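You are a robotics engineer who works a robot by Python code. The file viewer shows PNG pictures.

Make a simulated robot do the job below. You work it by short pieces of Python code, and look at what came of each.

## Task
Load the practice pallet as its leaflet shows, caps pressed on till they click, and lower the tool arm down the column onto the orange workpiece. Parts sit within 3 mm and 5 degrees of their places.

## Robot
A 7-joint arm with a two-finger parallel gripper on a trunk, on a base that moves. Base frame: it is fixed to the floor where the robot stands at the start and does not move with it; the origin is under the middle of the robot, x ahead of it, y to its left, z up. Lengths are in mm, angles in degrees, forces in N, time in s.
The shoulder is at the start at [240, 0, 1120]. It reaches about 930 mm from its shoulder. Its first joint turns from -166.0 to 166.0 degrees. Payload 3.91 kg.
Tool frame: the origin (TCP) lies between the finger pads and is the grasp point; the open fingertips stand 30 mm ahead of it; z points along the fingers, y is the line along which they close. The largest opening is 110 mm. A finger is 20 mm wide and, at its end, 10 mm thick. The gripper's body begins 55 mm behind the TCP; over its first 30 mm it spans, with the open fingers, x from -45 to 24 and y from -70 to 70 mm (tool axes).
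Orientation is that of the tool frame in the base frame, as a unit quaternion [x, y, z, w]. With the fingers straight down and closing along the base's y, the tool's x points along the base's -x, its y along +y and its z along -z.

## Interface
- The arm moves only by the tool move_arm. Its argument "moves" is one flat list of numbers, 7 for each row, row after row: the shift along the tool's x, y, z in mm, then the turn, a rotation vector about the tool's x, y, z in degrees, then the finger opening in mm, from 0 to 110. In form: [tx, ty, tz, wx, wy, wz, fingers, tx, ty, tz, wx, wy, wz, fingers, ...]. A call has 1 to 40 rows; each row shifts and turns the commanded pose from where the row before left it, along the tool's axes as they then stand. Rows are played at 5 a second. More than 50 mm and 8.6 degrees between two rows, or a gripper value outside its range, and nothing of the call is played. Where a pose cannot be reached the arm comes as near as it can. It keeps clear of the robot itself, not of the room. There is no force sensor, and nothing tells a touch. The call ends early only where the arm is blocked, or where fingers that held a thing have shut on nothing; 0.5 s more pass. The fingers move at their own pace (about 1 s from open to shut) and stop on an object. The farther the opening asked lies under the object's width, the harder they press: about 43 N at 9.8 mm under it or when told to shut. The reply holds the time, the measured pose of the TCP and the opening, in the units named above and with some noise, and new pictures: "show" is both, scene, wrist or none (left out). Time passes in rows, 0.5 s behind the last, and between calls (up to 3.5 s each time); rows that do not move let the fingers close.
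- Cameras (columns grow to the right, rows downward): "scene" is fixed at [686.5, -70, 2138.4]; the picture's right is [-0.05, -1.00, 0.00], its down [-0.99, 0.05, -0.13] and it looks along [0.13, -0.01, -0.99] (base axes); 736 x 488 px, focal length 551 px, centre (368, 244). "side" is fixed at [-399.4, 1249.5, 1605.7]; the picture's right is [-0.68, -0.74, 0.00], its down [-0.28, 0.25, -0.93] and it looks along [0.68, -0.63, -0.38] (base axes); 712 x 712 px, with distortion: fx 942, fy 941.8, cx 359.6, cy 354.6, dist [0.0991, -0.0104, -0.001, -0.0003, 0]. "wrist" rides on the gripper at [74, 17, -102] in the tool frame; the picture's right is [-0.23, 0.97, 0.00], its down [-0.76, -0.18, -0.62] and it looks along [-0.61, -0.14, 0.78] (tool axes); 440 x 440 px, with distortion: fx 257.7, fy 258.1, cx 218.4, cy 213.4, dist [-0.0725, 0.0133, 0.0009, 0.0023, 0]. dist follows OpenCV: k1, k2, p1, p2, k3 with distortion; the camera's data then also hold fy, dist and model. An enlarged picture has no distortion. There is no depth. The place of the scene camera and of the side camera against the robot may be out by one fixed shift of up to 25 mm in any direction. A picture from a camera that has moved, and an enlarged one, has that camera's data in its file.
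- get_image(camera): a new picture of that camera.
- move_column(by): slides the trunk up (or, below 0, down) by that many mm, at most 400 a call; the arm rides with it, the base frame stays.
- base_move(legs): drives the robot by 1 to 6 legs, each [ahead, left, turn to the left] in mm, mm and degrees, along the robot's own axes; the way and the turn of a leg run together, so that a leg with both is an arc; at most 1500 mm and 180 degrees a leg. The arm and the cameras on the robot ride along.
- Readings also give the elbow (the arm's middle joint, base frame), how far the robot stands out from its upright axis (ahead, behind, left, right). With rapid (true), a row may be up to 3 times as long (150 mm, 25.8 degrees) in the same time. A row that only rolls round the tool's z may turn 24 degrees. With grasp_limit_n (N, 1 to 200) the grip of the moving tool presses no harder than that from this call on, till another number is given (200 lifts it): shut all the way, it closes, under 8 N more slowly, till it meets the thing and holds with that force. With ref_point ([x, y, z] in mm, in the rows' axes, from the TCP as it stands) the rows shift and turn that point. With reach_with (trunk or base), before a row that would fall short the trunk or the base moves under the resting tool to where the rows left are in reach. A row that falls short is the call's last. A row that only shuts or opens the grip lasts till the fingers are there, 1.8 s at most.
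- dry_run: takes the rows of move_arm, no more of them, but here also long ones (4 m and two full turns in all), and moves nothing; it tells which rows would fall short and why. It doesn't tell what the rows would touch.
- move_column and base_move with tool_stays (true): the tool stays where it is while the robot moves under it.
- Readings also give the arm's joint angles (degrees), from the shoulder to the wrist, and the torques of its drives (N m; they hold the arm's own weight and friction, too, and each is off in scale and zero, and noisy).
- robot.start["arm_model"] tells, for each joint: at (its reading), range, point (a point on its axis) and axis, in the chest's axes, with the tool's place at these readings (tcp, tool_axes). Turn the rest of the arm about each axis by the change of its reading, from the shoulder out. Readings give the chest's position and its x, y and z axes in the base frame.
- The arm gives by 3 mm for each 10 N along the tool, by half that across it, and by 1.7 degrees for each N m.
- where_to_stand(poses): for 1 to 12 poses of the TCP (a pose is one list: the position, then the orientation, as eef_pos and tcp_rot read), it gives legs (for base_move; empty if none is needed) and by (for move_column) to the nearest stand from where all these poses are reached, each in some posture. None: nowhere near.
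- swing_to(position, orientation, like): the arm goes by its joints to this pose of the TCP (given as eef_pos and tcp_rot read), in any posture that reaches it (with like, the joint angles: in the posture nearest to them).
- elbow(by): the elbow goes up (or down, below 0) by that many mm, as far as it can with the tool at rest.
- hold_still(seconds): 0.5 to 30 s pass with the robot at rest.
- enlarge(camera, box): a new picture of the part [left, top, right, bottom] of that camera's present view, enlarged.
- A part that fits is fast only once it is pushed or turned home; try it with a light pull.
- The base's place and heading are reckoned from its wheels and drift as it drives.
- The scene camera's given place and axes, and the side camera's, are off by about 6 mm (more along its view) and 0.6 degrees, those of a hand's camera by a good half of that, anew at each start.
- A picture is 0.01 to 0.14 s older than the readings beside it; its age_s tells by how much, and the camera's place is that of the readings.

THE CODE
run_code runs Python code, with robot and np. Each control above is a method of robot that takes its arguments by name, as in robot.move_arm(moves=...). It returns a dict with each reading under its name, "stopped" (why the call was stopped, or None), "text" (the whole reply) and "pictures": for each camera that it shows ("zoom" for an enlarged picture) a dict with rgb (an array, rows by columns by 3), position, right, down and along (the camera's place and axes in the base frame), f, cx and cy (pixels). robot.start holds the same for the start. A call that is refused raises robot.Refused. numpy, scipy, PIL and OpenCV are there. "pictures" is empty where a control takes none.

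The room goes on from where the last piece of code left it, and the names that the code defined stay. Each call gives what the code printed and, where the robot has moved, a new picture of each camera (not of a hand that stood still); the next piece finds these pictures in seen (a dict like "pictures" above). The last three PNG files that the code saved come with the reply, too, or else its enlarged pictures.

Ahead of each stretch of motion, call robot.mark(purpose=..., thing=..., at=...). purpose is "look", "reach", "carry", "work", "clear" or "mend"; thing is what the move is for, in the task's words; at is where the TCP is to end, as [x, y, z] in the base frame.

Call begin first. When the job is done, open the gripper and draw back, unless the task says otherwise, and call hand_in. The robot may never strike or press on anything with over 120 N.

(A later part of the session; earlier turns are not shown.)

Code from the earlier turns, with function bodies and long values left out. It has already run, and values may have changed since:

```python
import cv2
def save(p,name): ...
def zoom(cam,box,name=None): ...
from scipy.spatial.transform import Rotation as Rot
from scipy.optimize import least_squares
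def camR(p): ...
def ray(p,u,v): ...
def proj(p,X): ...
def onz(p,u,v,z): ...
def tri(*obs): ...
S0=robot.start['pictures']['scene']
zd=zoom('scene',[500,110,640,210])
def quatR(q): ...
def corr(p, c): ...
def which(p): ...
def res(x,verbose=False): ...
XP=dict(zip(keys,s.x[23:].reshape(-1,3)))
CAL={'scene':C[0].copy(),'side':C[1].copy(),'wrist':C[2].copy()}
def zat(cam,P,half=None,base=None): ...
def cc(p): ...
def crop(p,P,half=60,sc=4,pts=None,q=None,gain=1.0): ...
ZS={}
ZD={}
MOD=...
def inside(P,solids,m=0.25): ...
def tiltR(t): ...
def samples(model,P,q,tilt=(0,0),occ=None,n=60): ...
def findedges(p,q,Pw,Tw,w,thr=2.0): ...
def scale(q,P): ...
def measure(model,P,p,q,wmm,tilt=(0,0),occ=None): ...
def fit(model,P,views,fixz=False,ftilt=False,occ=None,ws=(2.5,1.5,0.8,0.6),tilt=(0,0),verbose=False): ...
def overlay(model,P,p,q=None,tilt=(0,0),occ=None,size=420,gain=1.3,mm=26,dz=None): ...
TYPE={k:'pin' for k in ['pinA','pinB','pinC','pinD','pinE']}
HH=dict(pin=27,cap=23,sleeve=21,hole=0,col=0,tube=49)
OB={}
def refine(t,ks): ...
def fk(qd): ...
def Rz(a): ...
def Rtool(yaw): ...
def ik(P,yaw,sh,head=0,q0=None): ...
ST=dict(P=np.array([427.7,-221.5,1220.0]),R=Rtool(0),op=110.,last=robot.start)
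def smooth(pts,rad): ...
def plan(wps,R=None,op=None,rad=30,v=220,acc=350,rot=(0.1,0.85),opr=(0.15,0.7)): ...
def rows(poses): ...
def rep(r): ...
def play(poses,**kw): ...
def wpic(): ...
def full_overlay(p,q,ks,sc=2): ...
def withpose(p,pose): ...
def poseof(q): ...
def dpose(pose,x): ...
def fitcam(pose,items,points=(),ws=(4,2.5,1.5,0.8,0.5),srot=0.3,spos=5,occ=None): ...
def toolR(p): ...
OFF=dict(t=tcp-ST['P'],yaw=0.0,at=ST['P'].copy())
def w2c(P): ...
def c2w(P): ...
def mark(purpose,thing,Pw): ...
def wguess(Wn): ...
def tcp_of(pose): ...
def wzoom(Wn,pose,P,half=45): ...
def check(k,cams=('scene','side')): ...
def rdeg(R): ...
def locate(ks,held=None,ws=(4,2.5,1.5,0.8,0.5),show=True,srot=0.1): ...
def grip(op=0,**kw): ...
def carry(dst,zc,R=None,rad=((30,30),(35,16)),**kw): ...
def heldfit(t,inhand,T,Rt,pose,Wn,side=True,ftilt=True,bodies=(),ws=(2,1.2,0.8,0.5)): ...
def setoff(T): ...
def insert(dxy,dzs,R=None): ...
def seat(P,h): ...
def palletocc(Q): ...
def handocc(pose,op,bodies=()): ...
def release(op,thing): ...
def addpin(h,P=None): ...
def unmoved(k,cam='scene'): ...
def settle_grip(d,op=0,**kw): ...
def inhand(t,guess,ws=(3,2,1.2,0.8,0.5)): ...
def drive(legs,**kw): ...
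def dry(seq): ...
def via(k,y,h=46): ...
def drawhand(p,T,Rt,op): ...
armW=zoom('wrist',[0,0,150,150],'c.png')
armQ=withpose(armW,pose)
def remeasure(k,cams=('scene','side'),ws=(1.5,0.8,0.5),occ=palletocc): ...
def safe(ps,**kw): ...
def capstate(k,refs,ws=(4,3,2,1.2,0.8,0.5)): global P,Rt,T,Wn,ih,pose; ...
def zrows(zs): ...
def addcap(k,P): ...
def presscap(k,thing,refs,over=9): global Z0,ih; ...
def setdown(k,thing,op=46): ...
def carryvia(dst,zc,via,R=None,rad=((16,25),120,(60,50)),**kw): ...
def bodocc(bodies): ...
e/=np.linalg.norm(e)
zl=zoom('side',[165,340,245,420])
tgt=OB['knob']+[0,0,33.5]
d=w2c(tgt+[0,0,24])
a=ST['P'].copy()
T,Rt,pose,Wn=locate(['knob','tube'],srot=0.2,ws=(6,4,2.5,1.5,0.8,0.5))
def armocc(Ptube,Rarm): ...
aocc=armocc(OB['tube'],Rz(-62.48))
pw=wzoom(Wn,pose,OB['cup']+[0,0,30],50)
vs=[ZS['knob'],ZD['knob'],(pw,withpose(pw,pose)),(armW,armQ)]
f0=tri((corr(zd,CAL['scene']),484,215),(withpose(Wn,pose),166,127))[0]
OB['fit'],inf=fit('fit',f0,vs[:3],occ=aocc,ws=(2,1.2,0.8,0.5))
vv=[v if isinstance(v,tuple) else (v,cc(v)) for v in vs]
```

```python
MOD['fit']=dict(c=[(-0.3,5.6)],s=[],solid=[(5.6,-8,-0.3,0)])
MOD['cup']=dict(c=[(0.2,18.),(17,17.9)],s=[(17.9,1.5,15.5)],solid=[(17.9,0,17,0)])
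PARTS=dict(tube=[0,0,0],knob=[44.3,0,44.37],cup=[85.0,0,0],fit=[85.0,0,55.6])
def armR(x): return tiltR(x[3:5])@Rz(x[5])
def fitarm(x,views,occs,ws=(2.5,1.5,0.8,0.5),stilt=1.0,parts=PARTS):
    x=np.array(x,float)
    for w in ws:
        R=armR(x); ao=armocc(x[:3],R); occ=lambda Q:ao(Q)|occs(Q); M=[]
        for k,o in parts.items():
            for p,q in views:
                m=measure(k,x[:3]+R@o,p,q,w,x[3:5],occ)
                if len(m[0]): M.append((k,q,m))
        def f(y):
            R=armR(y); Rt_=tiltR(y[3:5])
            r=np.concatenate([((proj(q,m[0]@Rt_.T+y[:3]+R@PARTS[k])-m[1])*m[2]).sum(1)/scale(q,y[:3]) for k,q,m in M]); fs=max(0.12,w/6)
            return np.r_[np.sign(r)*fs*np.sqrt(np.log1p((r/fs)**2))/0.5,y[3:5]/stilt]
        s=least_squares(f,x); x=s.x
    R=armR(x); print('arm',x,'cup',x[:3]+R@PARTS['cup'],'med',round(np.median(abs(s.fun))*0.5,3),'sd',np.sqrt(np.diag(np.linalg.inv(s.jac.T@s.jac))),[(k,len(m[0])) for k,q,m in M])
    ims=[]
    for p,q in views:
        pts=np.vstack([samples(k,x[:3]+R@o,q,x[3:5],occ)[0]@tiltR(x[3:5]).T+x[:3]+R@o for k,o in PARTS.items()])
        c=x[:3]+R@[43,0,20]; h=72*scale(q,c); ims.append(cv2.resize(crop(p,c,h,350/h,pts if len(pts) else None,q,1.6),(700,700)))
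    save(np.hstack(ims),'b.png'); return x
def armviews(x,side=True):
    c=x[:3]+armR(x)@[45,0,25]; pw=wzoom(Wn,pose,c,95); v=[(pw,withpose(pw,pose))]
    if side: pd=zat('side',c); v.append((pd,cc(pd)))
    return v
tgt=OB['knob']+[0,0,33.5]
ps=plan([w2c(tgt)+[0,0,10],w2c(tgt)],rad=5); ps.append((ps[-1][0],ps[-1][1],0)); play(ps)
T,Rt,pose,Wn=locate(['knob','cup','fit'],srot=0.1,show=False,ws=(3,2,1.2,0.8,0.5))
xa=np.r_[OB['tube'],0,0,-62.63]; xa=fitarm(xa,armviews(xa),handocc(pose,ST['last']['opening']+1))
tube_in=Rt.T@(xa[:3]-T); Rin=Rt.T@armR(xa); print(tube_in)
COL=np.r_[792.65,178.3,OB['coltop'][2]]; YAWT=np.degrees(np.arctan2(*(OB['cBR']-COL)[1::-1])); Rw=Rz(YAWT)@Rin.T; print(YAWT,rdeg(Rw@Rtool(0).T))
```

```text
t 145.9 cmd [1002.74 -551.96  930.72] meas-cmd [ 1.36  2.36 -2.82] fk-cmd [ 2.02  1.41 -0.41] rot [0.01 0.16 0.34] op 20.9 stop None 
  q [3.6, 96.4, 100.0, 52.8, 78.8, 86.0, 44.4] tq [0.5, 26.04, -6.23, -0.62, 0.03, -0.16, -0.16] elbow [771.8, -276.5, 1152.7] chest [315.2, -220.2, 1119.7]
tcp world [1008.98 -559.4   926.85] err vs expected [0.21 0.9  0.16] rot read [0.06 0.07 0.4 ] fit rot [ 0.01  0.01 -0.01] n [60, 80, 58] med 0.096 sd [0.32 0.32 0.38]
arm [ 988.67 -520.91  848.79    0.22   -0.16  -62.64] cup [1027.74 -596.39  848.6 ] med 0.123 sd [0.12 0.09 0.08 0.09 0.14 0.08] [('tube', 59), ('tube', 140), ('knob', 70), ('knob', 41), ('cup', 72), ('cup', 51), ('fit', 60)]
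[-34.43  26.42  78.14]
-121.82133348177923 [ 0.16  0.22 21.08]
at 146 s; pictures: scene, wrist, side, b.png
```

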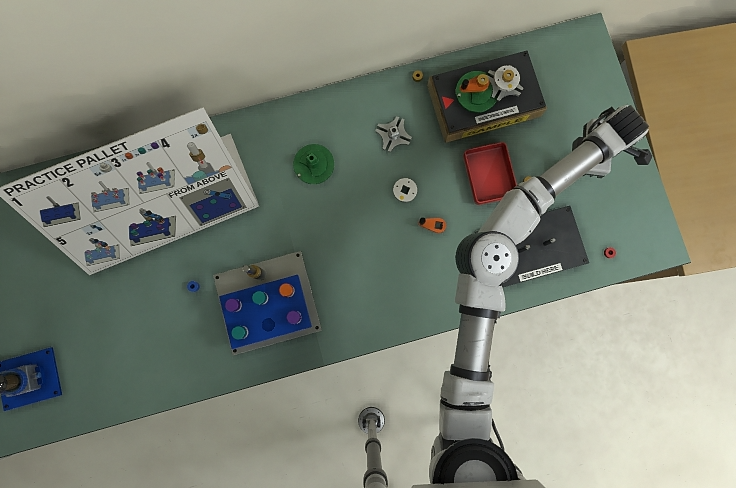

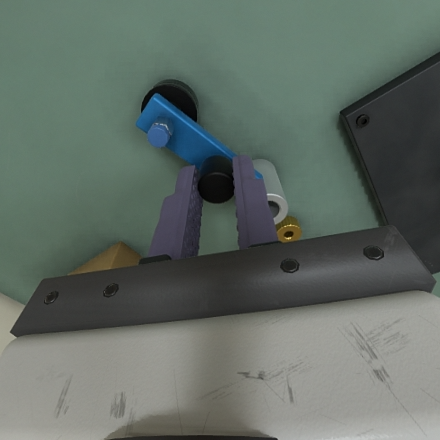

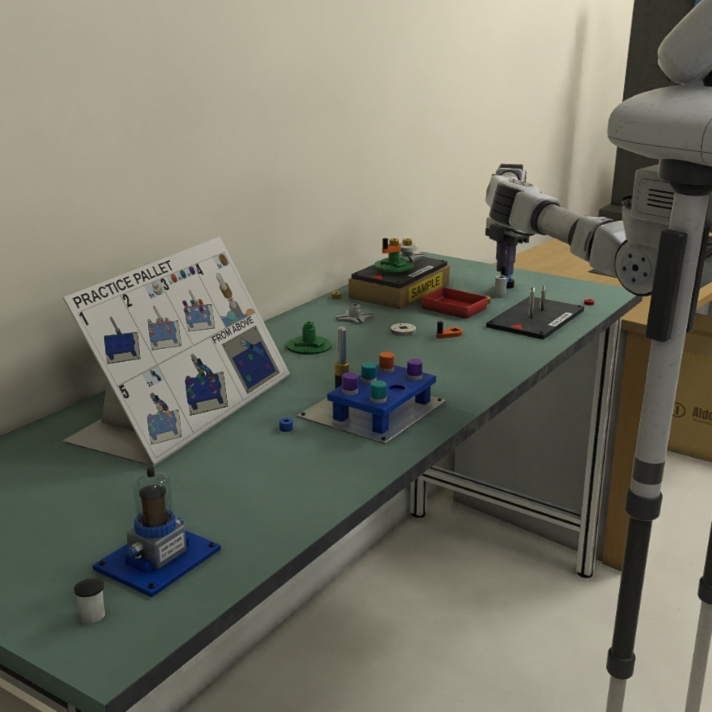

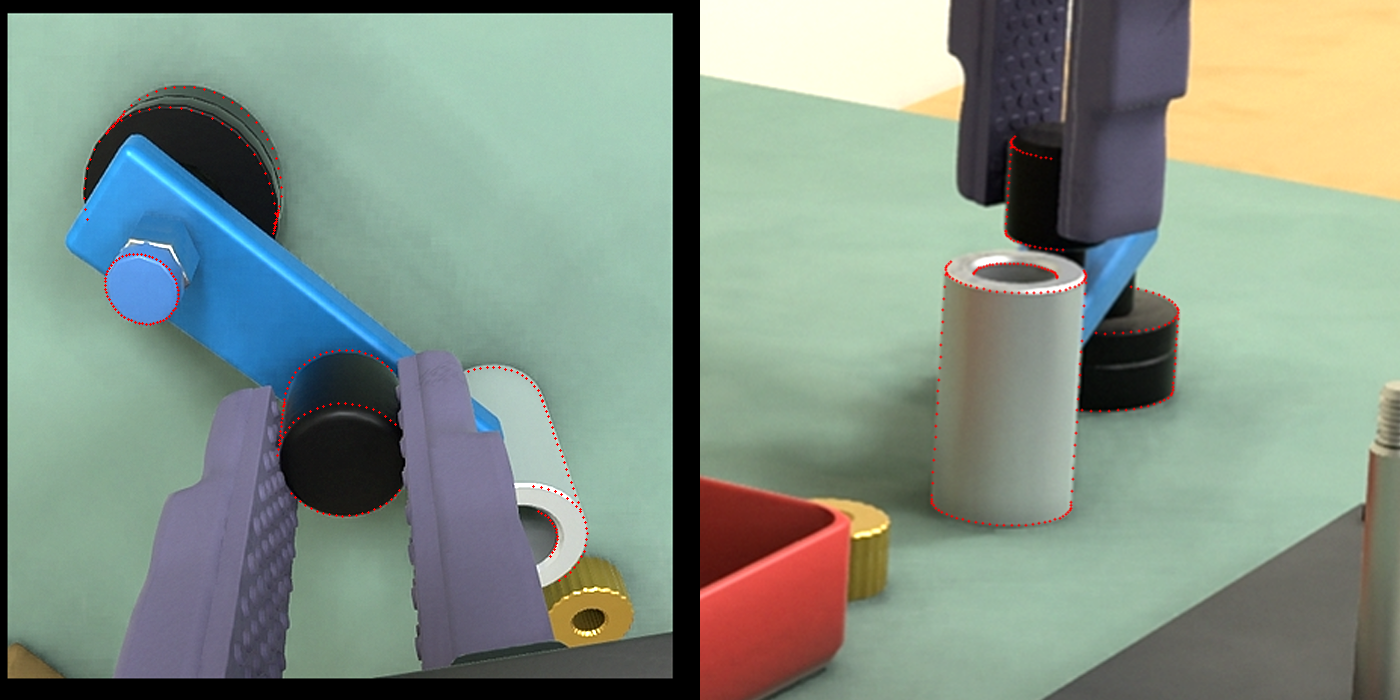

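```python
OFF['t']=np.array([7.0,-6.4,-2.6]); OFF['at']=np.array([785,184,1043.])
R=Rtool(21.0); dst=COL-Rtool(21.08)@tube_in; mark('carry','tool arm',dst-[0,0,69])
d=w2c(dst+[0,0,6]); a=ST['P'].copy(); zt=d[2]+20
safe(plan([np.r_[a[:2],1020],np.r_[(a+0.6*(d-a))[:2],zt],np.r_[d[:2],zt],d],R=R,rad=[(60,60),120,(35,16)],rot=(0.2,0.8),acc=300))
T,Rt,pose,Wn=locate(['cBL','cBM','cFL','hFM','cFR'],srot=0.2)
def armguess():
    Ra=Rt@Rin; zz_=Ra[:,2]; return np.r_[T+Rt@tube_in,np.degrees(-zz_[1]),np.degrees(zz_[0]),np.degrees(np.arctan2(Ra[1,0],Ra[0,0]))]
xa=armguess(); print('guess',xa); xa=fitarm(xa,armviews(xa),handocc(pose,ST['last']['opening']+1)); print('to column',COL-xa[:3],YAWT-xa[5])
```

```text
t 151.3 cmd [ 763.1   147.62 1081.86] meas-cmd [ 0.4  -1.02 -0.46] fk-cmd [ 0.26 -0.55 -0.51] rot [0.07 0.25 0.43] op 20.9 stop None 
  q [-95.9, 102.8, 76.6, 96.3, 75.6, 101.8, 155.6] tq [0.46, 18.88, -8.17, -1.36, 0.11, -0.1, -0.13] elbow [412.6, 127.0, 1204.7] chest [315.4, -219.8, 1117.9]
tcp world [ 769.9   140.72 1080.95] err vs expected [-0.13 -0.55  1.69] rot read [0.01 0.13 0.35] fit rot [ 0.01  0.02 -0.24] n [113, 87, 53, 29, 55] med 0.088 sd [0.82 0.82 0.4 ]
guess [ 792.38  177.75 1002.76   -0.1    -0.1  -121.9 ]
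arm [ 791.96  178.22 1002.02    0.06    0.58 -121.73] cup [ 747.25  105.93 1002.39] med 0.12 sd [0.12 0.11 0.08 0.11 0.11 0.09] [('tube', 62), ('tube', 129), ('knob', 72), ('knob', 32), ('cup', 72), ('cup', 86), ('fit', 60), ('fit', 58)]
to column [ 0.69  0.08 -6.9 ] -0.08881901254707714
at 151 s; pictures: scene, wrist, side, a.png, b.png
```

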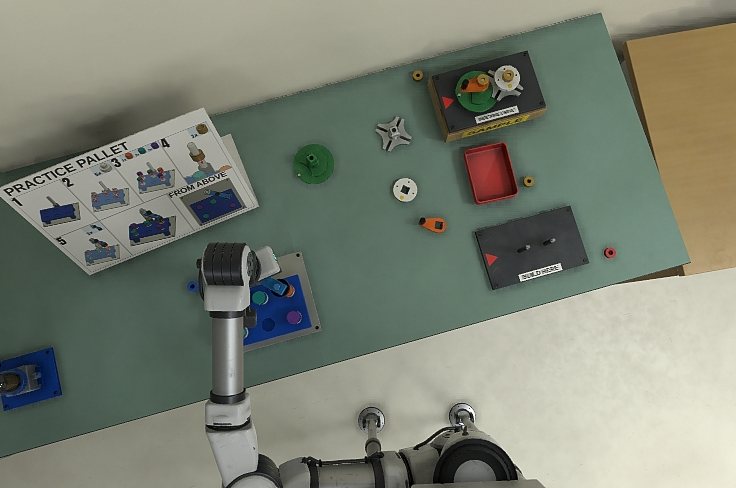

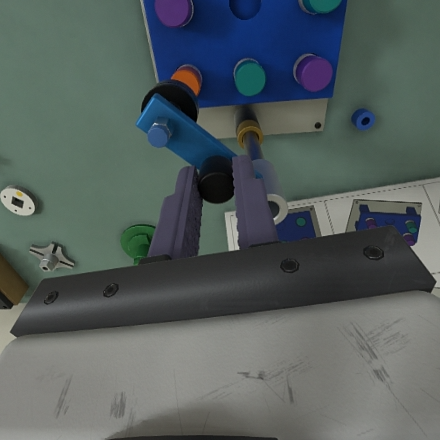

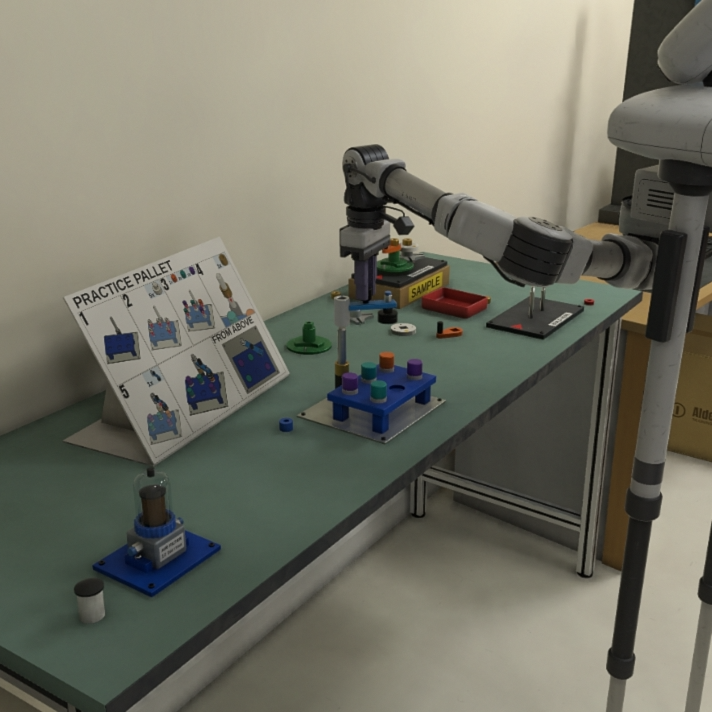

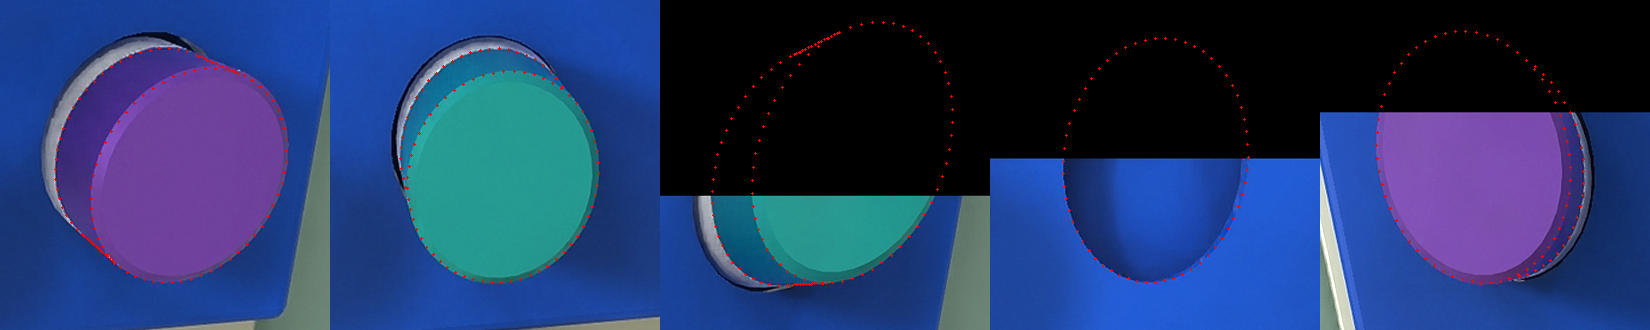

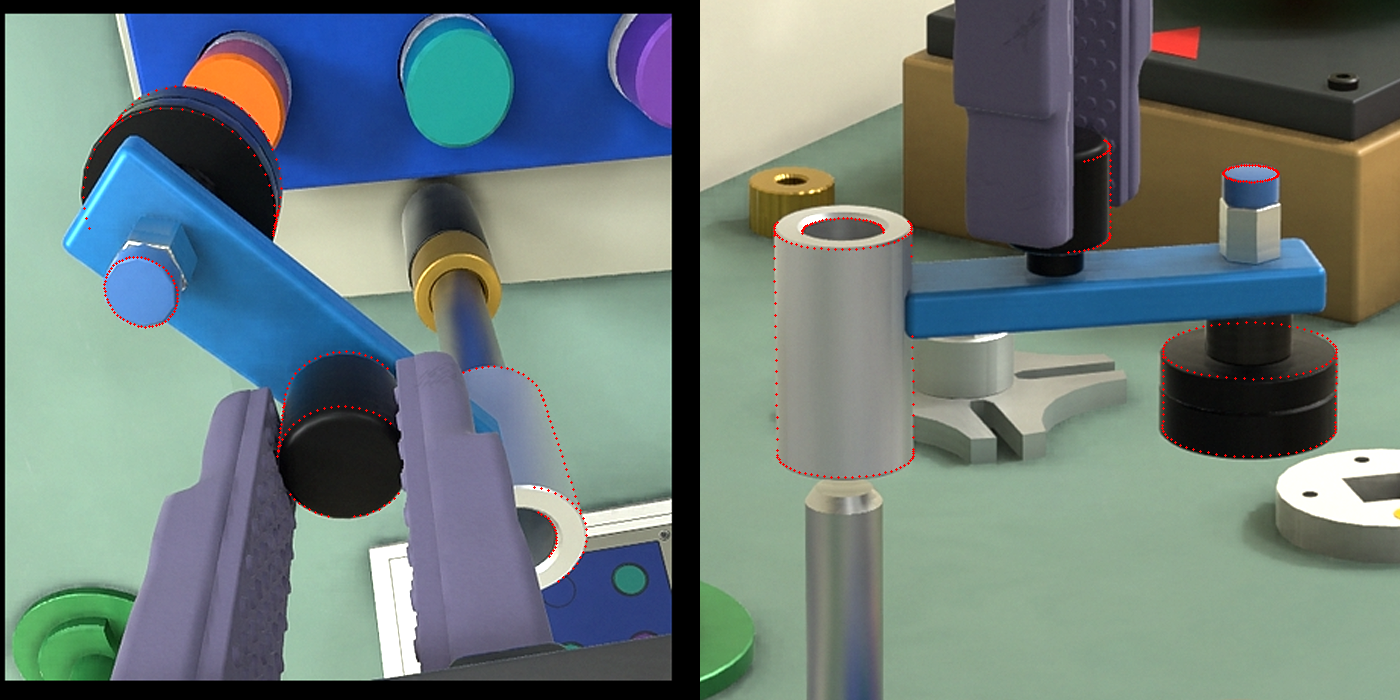

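```python
setoff(T); tube_in=Rt.T@(xa[:3]-T); Rin=Rt.T@armR(xa)
dR=Rot.from_rotvec(np.radians([0,-0.45,YAWT-xa[5]])).as_matrix()
d=(COL-dR@Rt@tube_in)-T; g_=-d[2]; print(d)
mark('work','tool arm',T+d-[0,0,69])
r=insert(d,[g_*0.45,g_,g_+3,g_+7,g_+13],R=dR@ST['R'])
assert r['eef_pos'][2]-ST['P'][2]<2.5
z=ST['P'][2]; zrows([z-6,z-16,z-27,z-37,z-42])
T,Rt,pose,Wn=locate(['cBL','cBM','hFM'],srot=0.2,show=False)
xa=armguess(); print('guess',xa); h_=handocc(pose,ST['last']['opening']+1,[('col',OB['coltop'])]); xa=fitarm(xa,armviews(xa),h_); print('to column',COL-xa[:3],YAWT-xa[5],'cap',OB['cBR'])
```

```text
offset [ 6.8  -6.9  -0.91]
[ 0.01  0.12 -7.08]
t 152.8 cmd [ 763.11  147.74 1061.78] meas-cmd [-0.31 -0.84 -0.48] fk-cmd [-0.56 -0.16 -0.99] rot [0.06 0.11 0.41] op 20.9 stop None 
  q [-96.7, 101.0, 77.8, 98.1, 77.3, 99.9, 155.2] tq [0.5, 19.13, -8.43, -1.46, -0.05, 0.09, -0.1] elbow [401.6, 131.3, 1193.3] chest [315.4, -219.8, 1117.9]
t 154.3 cmd [ 763.11  147.74 1019.78] meas-cmd [-0.91 -0.14 -1.88] fk-cmd [-0.44  0.16 -1.56] rot [ 0.12 -0.23  0.18] op 20.9 stop None 
  q [-97.4, 97.8, 81.1, 100.5, 80.7, 96.6, 155.0] tq [0.76, 18.78, -8.53, -0.61, 0.02, -0.23, -0.01] elbow [403.6, 139.8, 1171.8] chest [315.4, -219.8, 1117.9]
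tcp world [ 769.76  141.   1016.58] err vs expected [-0.15  0.17 -2.29] rot read [ 0.09 -0.17  0.04] fit rot [ 0.06  0.03 -0.17] n [120, 117, 25] med 0.087 sd [0.64 0.62 0.51]
guess [ 793.06  178.54  938.03    0.19   -0.16 -122.07]
arm [ 792.77  178.24  939.18    0.04   -0.1  -122.54] cup [747.06 106.58 939.06] med 0.134 sd [0.15 0.12 0.12 0.11 0.15 0.12] [('tube', 47), ('tube', 100), ('knob', 64), ('knob', 30), ('cup', 71), ('cup', 90), ('fit', 59), ('fit', 59)]
to column [-0.12  0.06 55.94] 0.7152029551983503 cap [748.19 106.65 912.14]
at 154 s; pictures: scene, wrist, side, b.png
```

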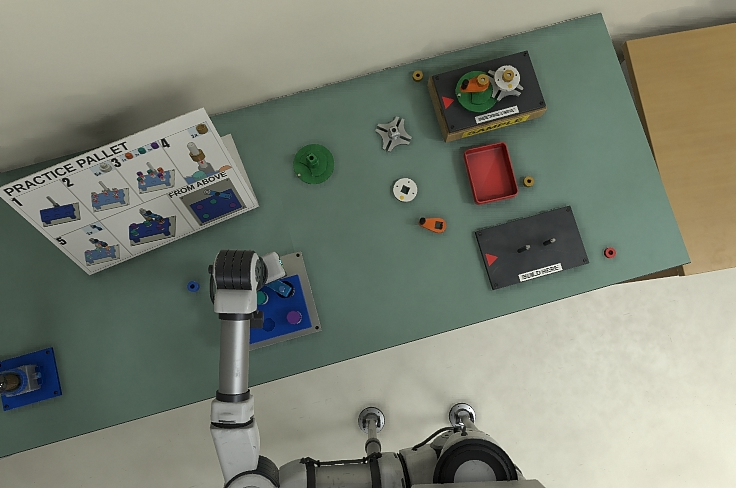

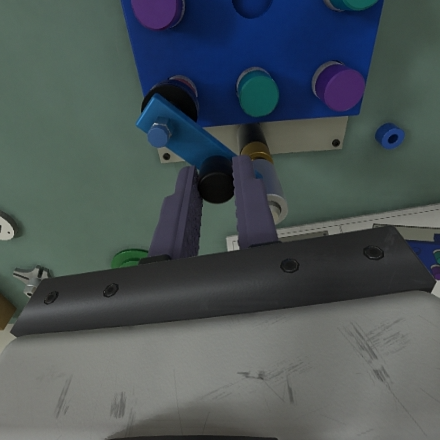

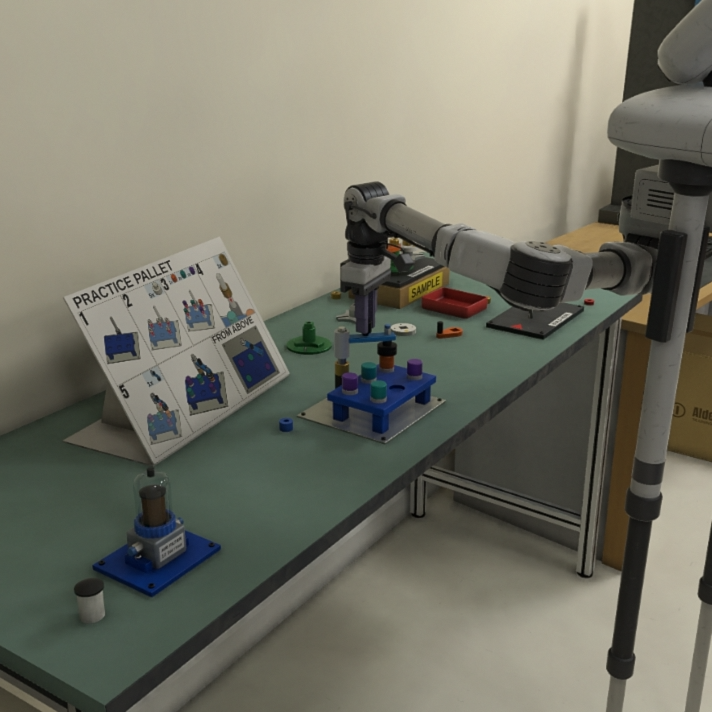

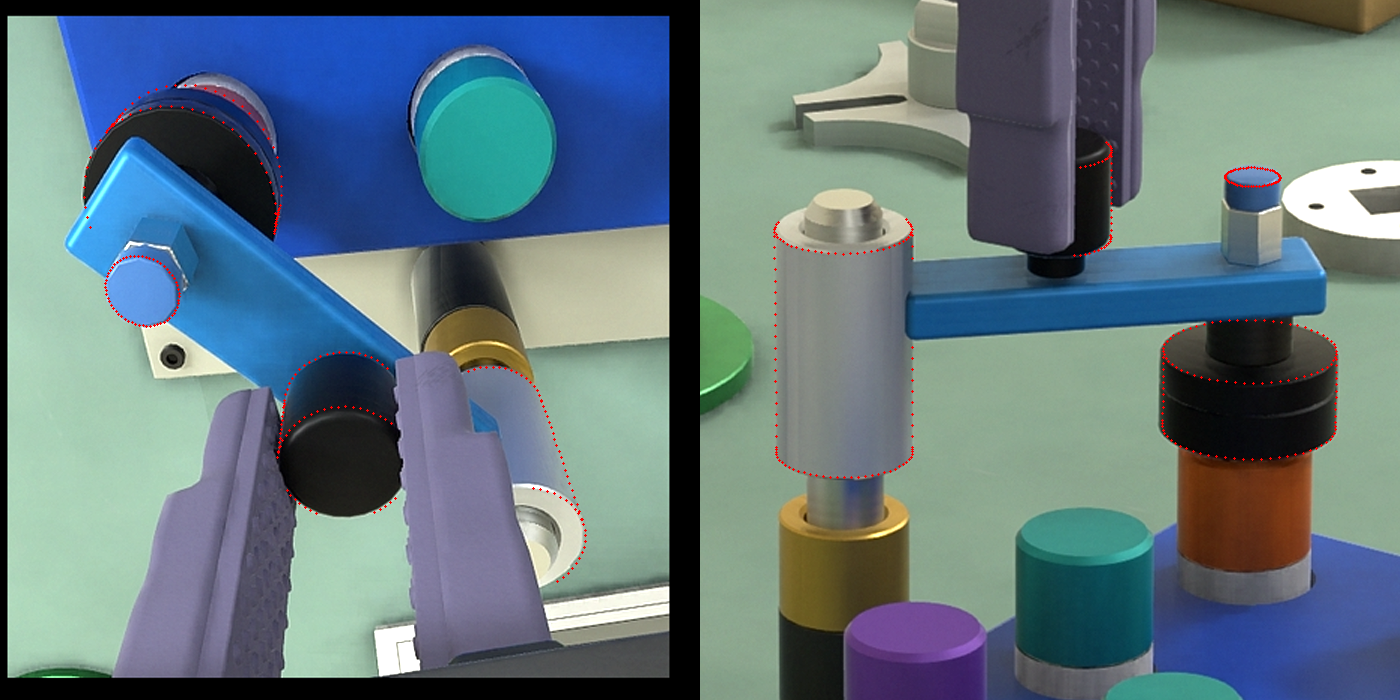

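```python
OFF['t']=np.array([6.7,-6.8,-1.9]); OFF['at']=ST['P'].copy()
dR=Rz(0.4); rel=(T-COL)*[1,1,0]; d=dR@rel-rel; print(d)
r=insert(d,[1.5,4,7,10,12,13.6],R=dR@ST['R'])
T,Rt,pose,Wn=locate(['cBL','cBM','cFR'],srot=0.1,show=False)
xa=armguess(); print('guess',xa); h_=handocc(pose,ST['last']['opening']+1,[('col',OB['coltop'])]); xa=fitarm(xa,armviews(xa),h_); print('tube above sleeve',xa[2]-OB['sleeve'][2]-21,YAWT-xa[5],'cap',OB['cBR'])
save(np.clip(zat('side',xa[:3]+armR(xa)@[45,0,10])['rgb']*1.5,0,255).astype(np.uint8),'a.png')
```

```text
[ 0.26 -0.16  0.  ]
t 155.7 cmd [ 763.38  147.58 1006.18] meas-cmd [-0.38 -0.08  0.92] fk-cmd [-0.56  0.08 -0.58] rot [-0.01 -0.13  0.01] op 20.9 stop None 
  q [-97.4, 96.9, 82.2, 100.9, 81.7, 95.8, 154.4] tq [0.65, 18.01, -7.26, 0.06, 0.13, -0.1, -0.16] elbow [401.9, 139.6, 1165.5] chest [315.2, -220.0, 1118.0]
tcp world [ 770.58  141.99 1003.97] err vs expected [ 0.51  1.21 -0.31] rot read [-0.02  0.03  0.15] fit rot [-0.  0. -0.] n [119, 101, 27] med 0.072 sd [0.33 0.35 0.35]
guess [ 793.19  179.56  925.23    0.02    0.02 -121.39]
arm [ 792.56  179.14  926.32    0.18    0.49 -121.78] cup [747.8  106.88 926.47] med 0.153 sd [0.14 0.12 0.13 0.11 0.14 0.11] [('tube', 52), ('tube', 74), ('knob', 49), ('knob', 34), ('cup', 68), ('cup', 89), ('fit', 56), ('fit', 48)]
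tube above sleeve 0.19564542125021944 -0.04352805216352351 cap [748.19 106.65 912.14]
at 156 s; pictures: scene, wrist, side, b.png, a.png
```

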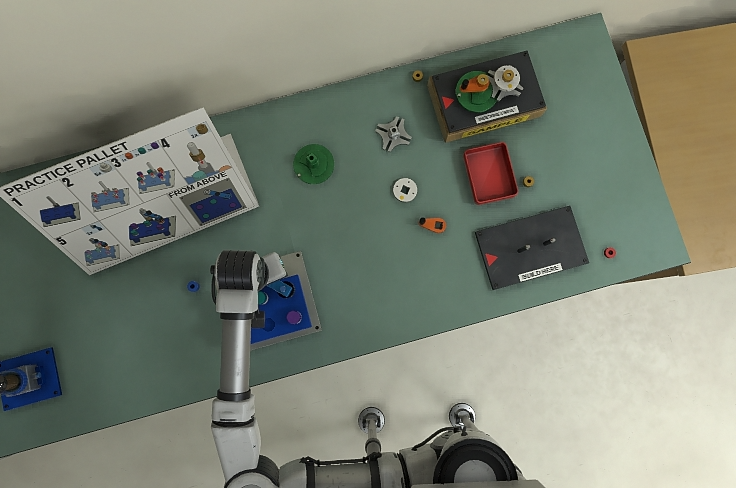

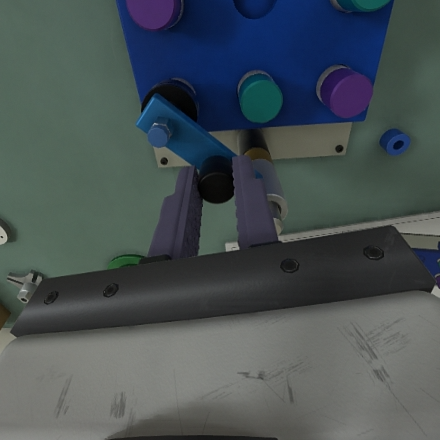

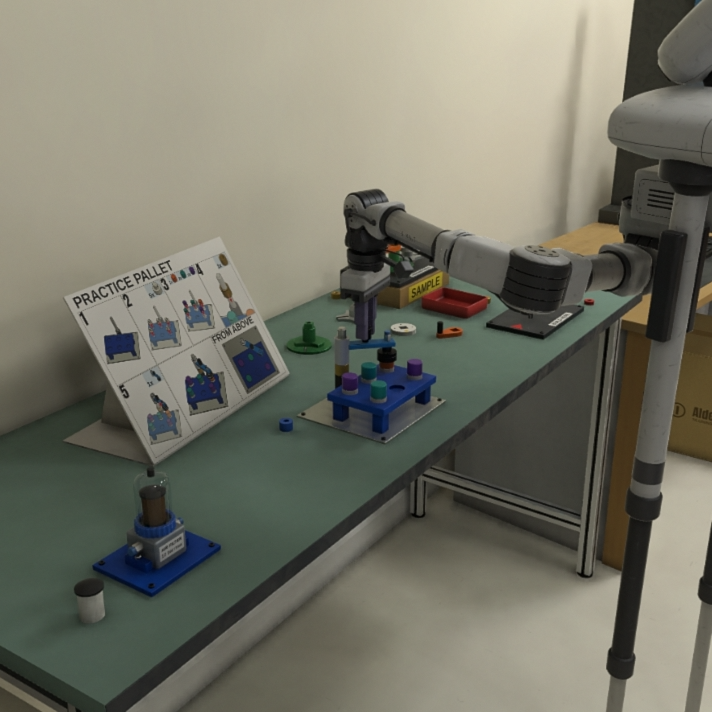

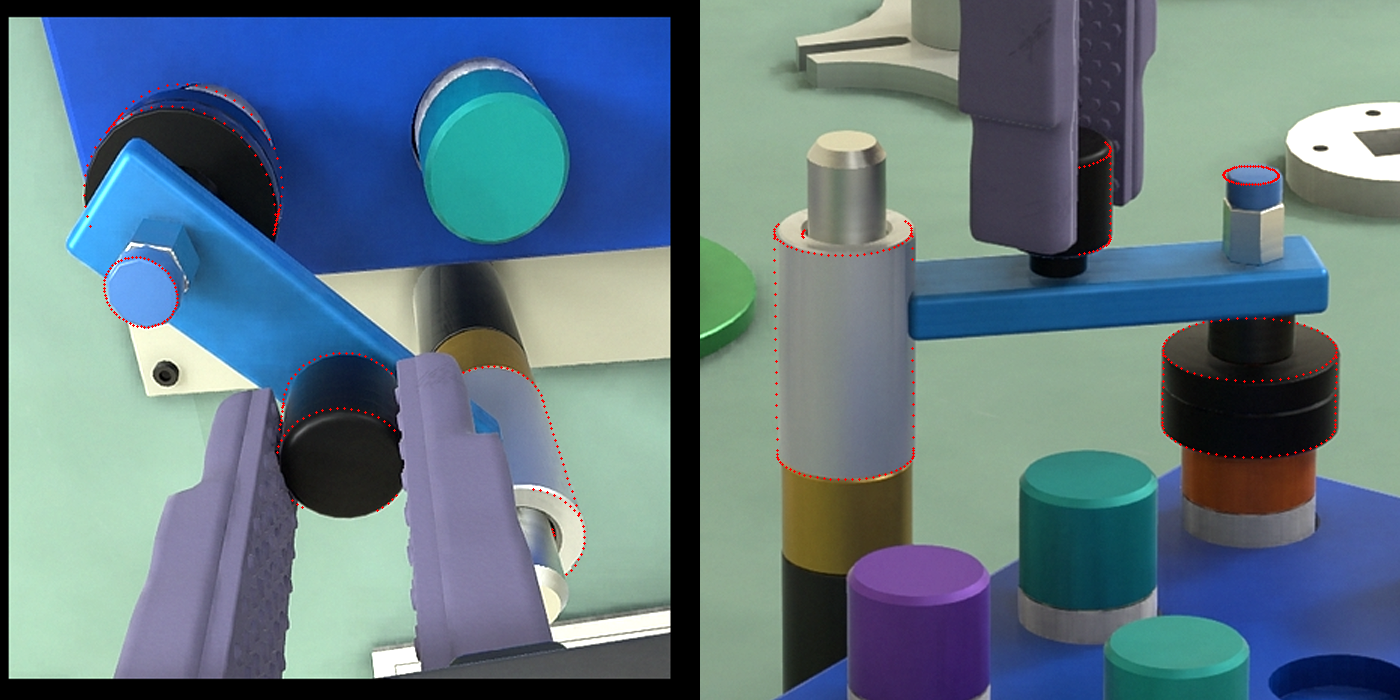

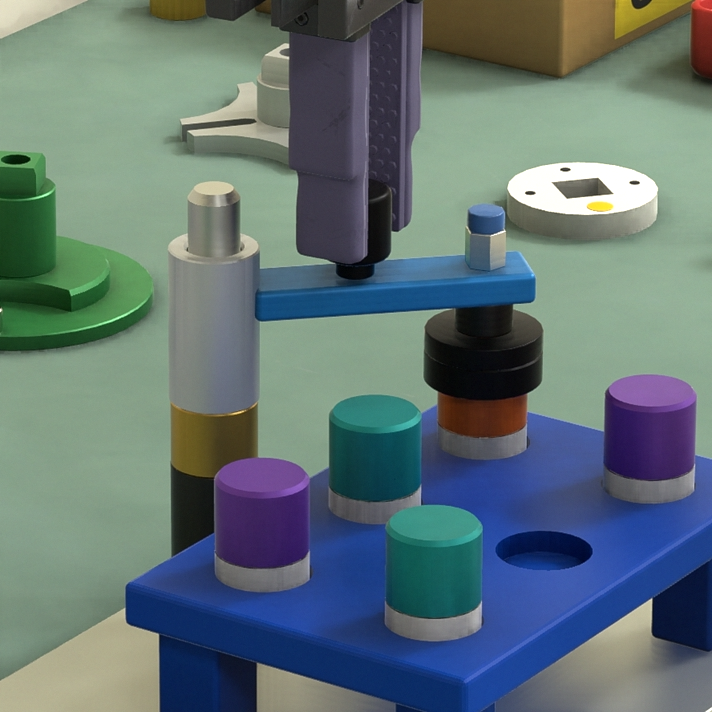

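```python
release(42,'tool arm')
a=ST['P'].copy(); end=a+[-30,-150,120]; mark('clear','tool arm',c2w(end))
safe(plan([a+[0,0,100],end],op=80,rad=[(55,70)],opr=(0.45,1)))
c=xa[:3]+armR(xa)@[45,0,25]; vs=[zat(cam,c) for cam in ('scene','side')]
xa=fitarm(xa,[(p,cc(p)) for p in vs],bodocc([('col',OB['coltop'])]),ws=(1.5,0.8,0.5)); print('tube-col',xa[:2]-COL[:2],'gap',xa[2]-OB['sleeve'][2]-21,'cup-nest',(xa[:3]+armR(xa)@PARTS['cup']-OB['hBR'])[:2])
for k in ['cFR','cFL','cBL','cBM']: remeasure(k)
now=robot.get_image(camera='scene')['pictures']['scene']['rgb']
save(np.clip(np.abs(now.astype(int)-S0['rgb'].astype(int))*3,0,255).astype(np.uint8),'a.png')
zoom('scene',[160,165,400,365],'c.png')
```

```text
t 156.5 cmd [ 763.38  147.58 1006.18] meas-cmd [-1.08  0.52 -3.68] fk-cmd [-0.6   0.7  -2.03] rot [-0.01 -0.13  0.01] op 41.7 stop None 
  q [-97.5, 96.8, 82.3, 101.0, 81.9, 95.6, 154.4] tq [0.9, 18.81, -8.29, -0.25, 0.03, -0.07, -0.15] elbow [402.2, 138.7, 1164.7] chest [315.3, -219.9, 1117.9]
t 159.0 cmd [ 733.38   -2.42 1126.18] meas-cmd [-0.78 -0.48 -2.58] fk-cmd [-0.09 -0.49 -2.18] rot [ 0.01 -0.25  0.01] op 80.0 stop None 
  q [-97.4, 107.7, 66.9, 117.0, 63.6, 100.7, 133.0] tq [1.22, 14.61, -6.79, -3.22, -0.04, 0.02, -0.08] elbow [400.8, 121.7, 1241.7] chest [315.0, -220.5, 1120.6]
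arm [ 792.32  178.65  926.44    0.15    0.43 -121.44] cup [747.98 106.13 926.58] med 0.117 sd [0.16 0.13 0.1  0.12 0.16 0.1 ] [('tube', 70), ('tube', 99), ('knob', 83), ('knob', 73), ('cup', 47), ('cup', 89), ('fit', 53), ('fit', 59)]
tube-col [-0.33  0.35] gap 0.3179740859997082 cup-nest [ 0.14 -0.1 ]
cFR [689.58  92.2  912.03] [ 0.26 -0.51  7.19] [17, 102] 0.051
cFL [661.92 210.36 912.11] [-0.38  0.67  7.27] [91, 103] 0.144
cBL [721.55 223.56 911.95] [0.73 0.35 7.05] [90, 102] 0.117
cBM [734.42 165.42 912.17] [0.1  0.69 7.26] [90, 104] 0.1
at 159 s; pictures: scene, wrist, side, b.png, a.png, c.png
```

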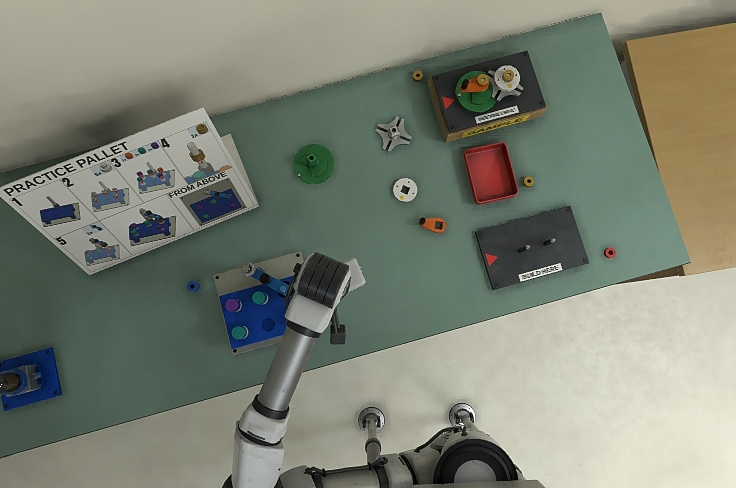

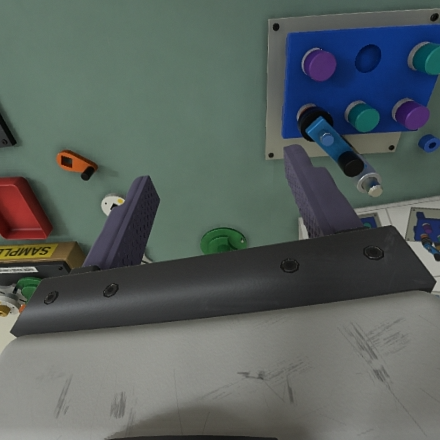

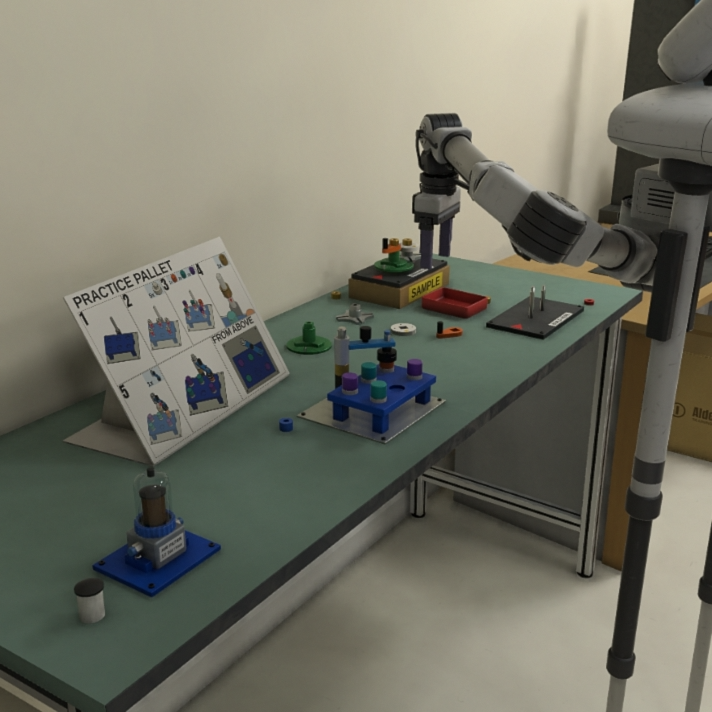

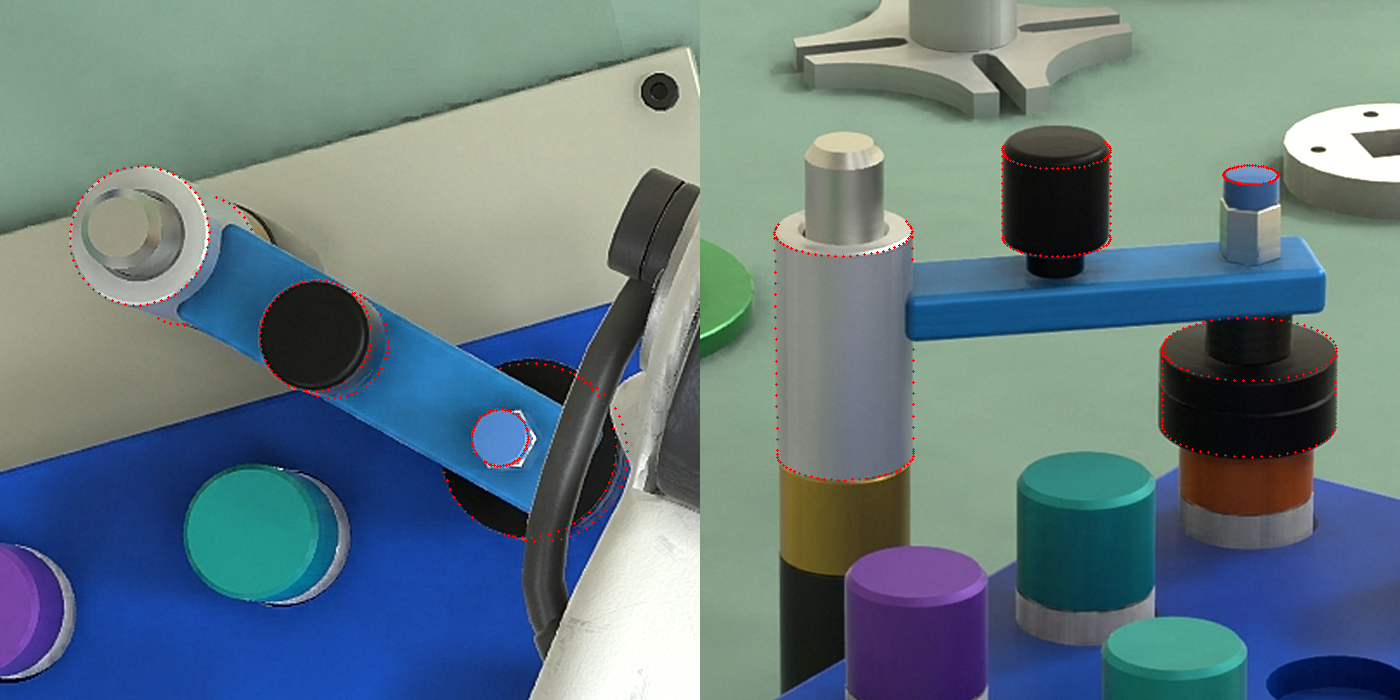

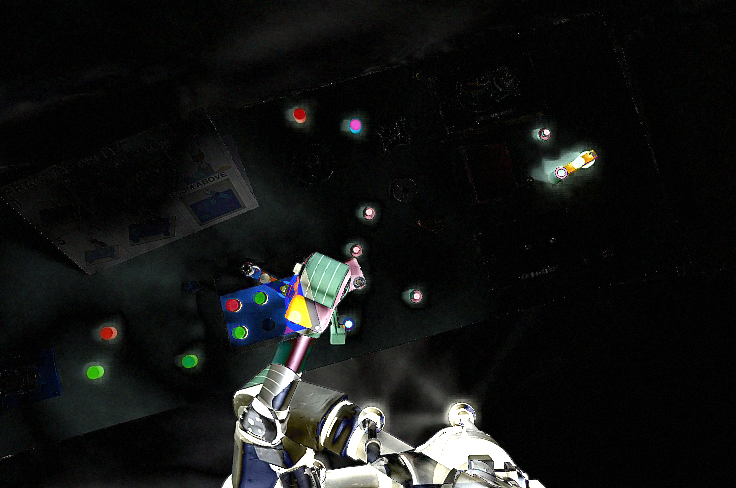

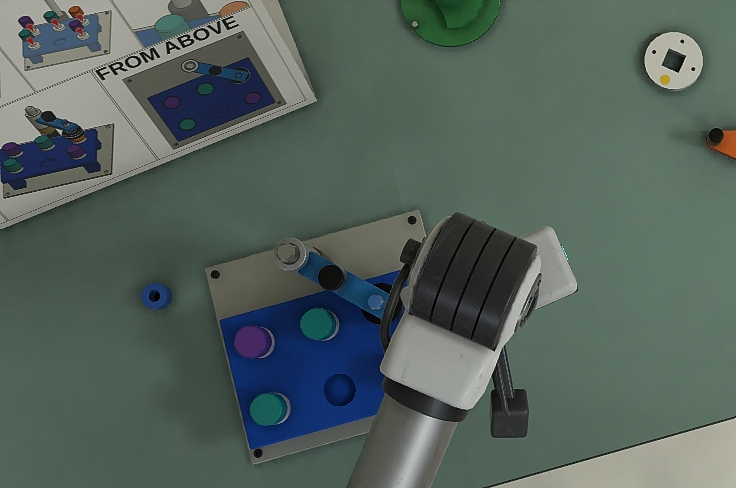

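Request:
hand_in()

```text
Handed in.
```

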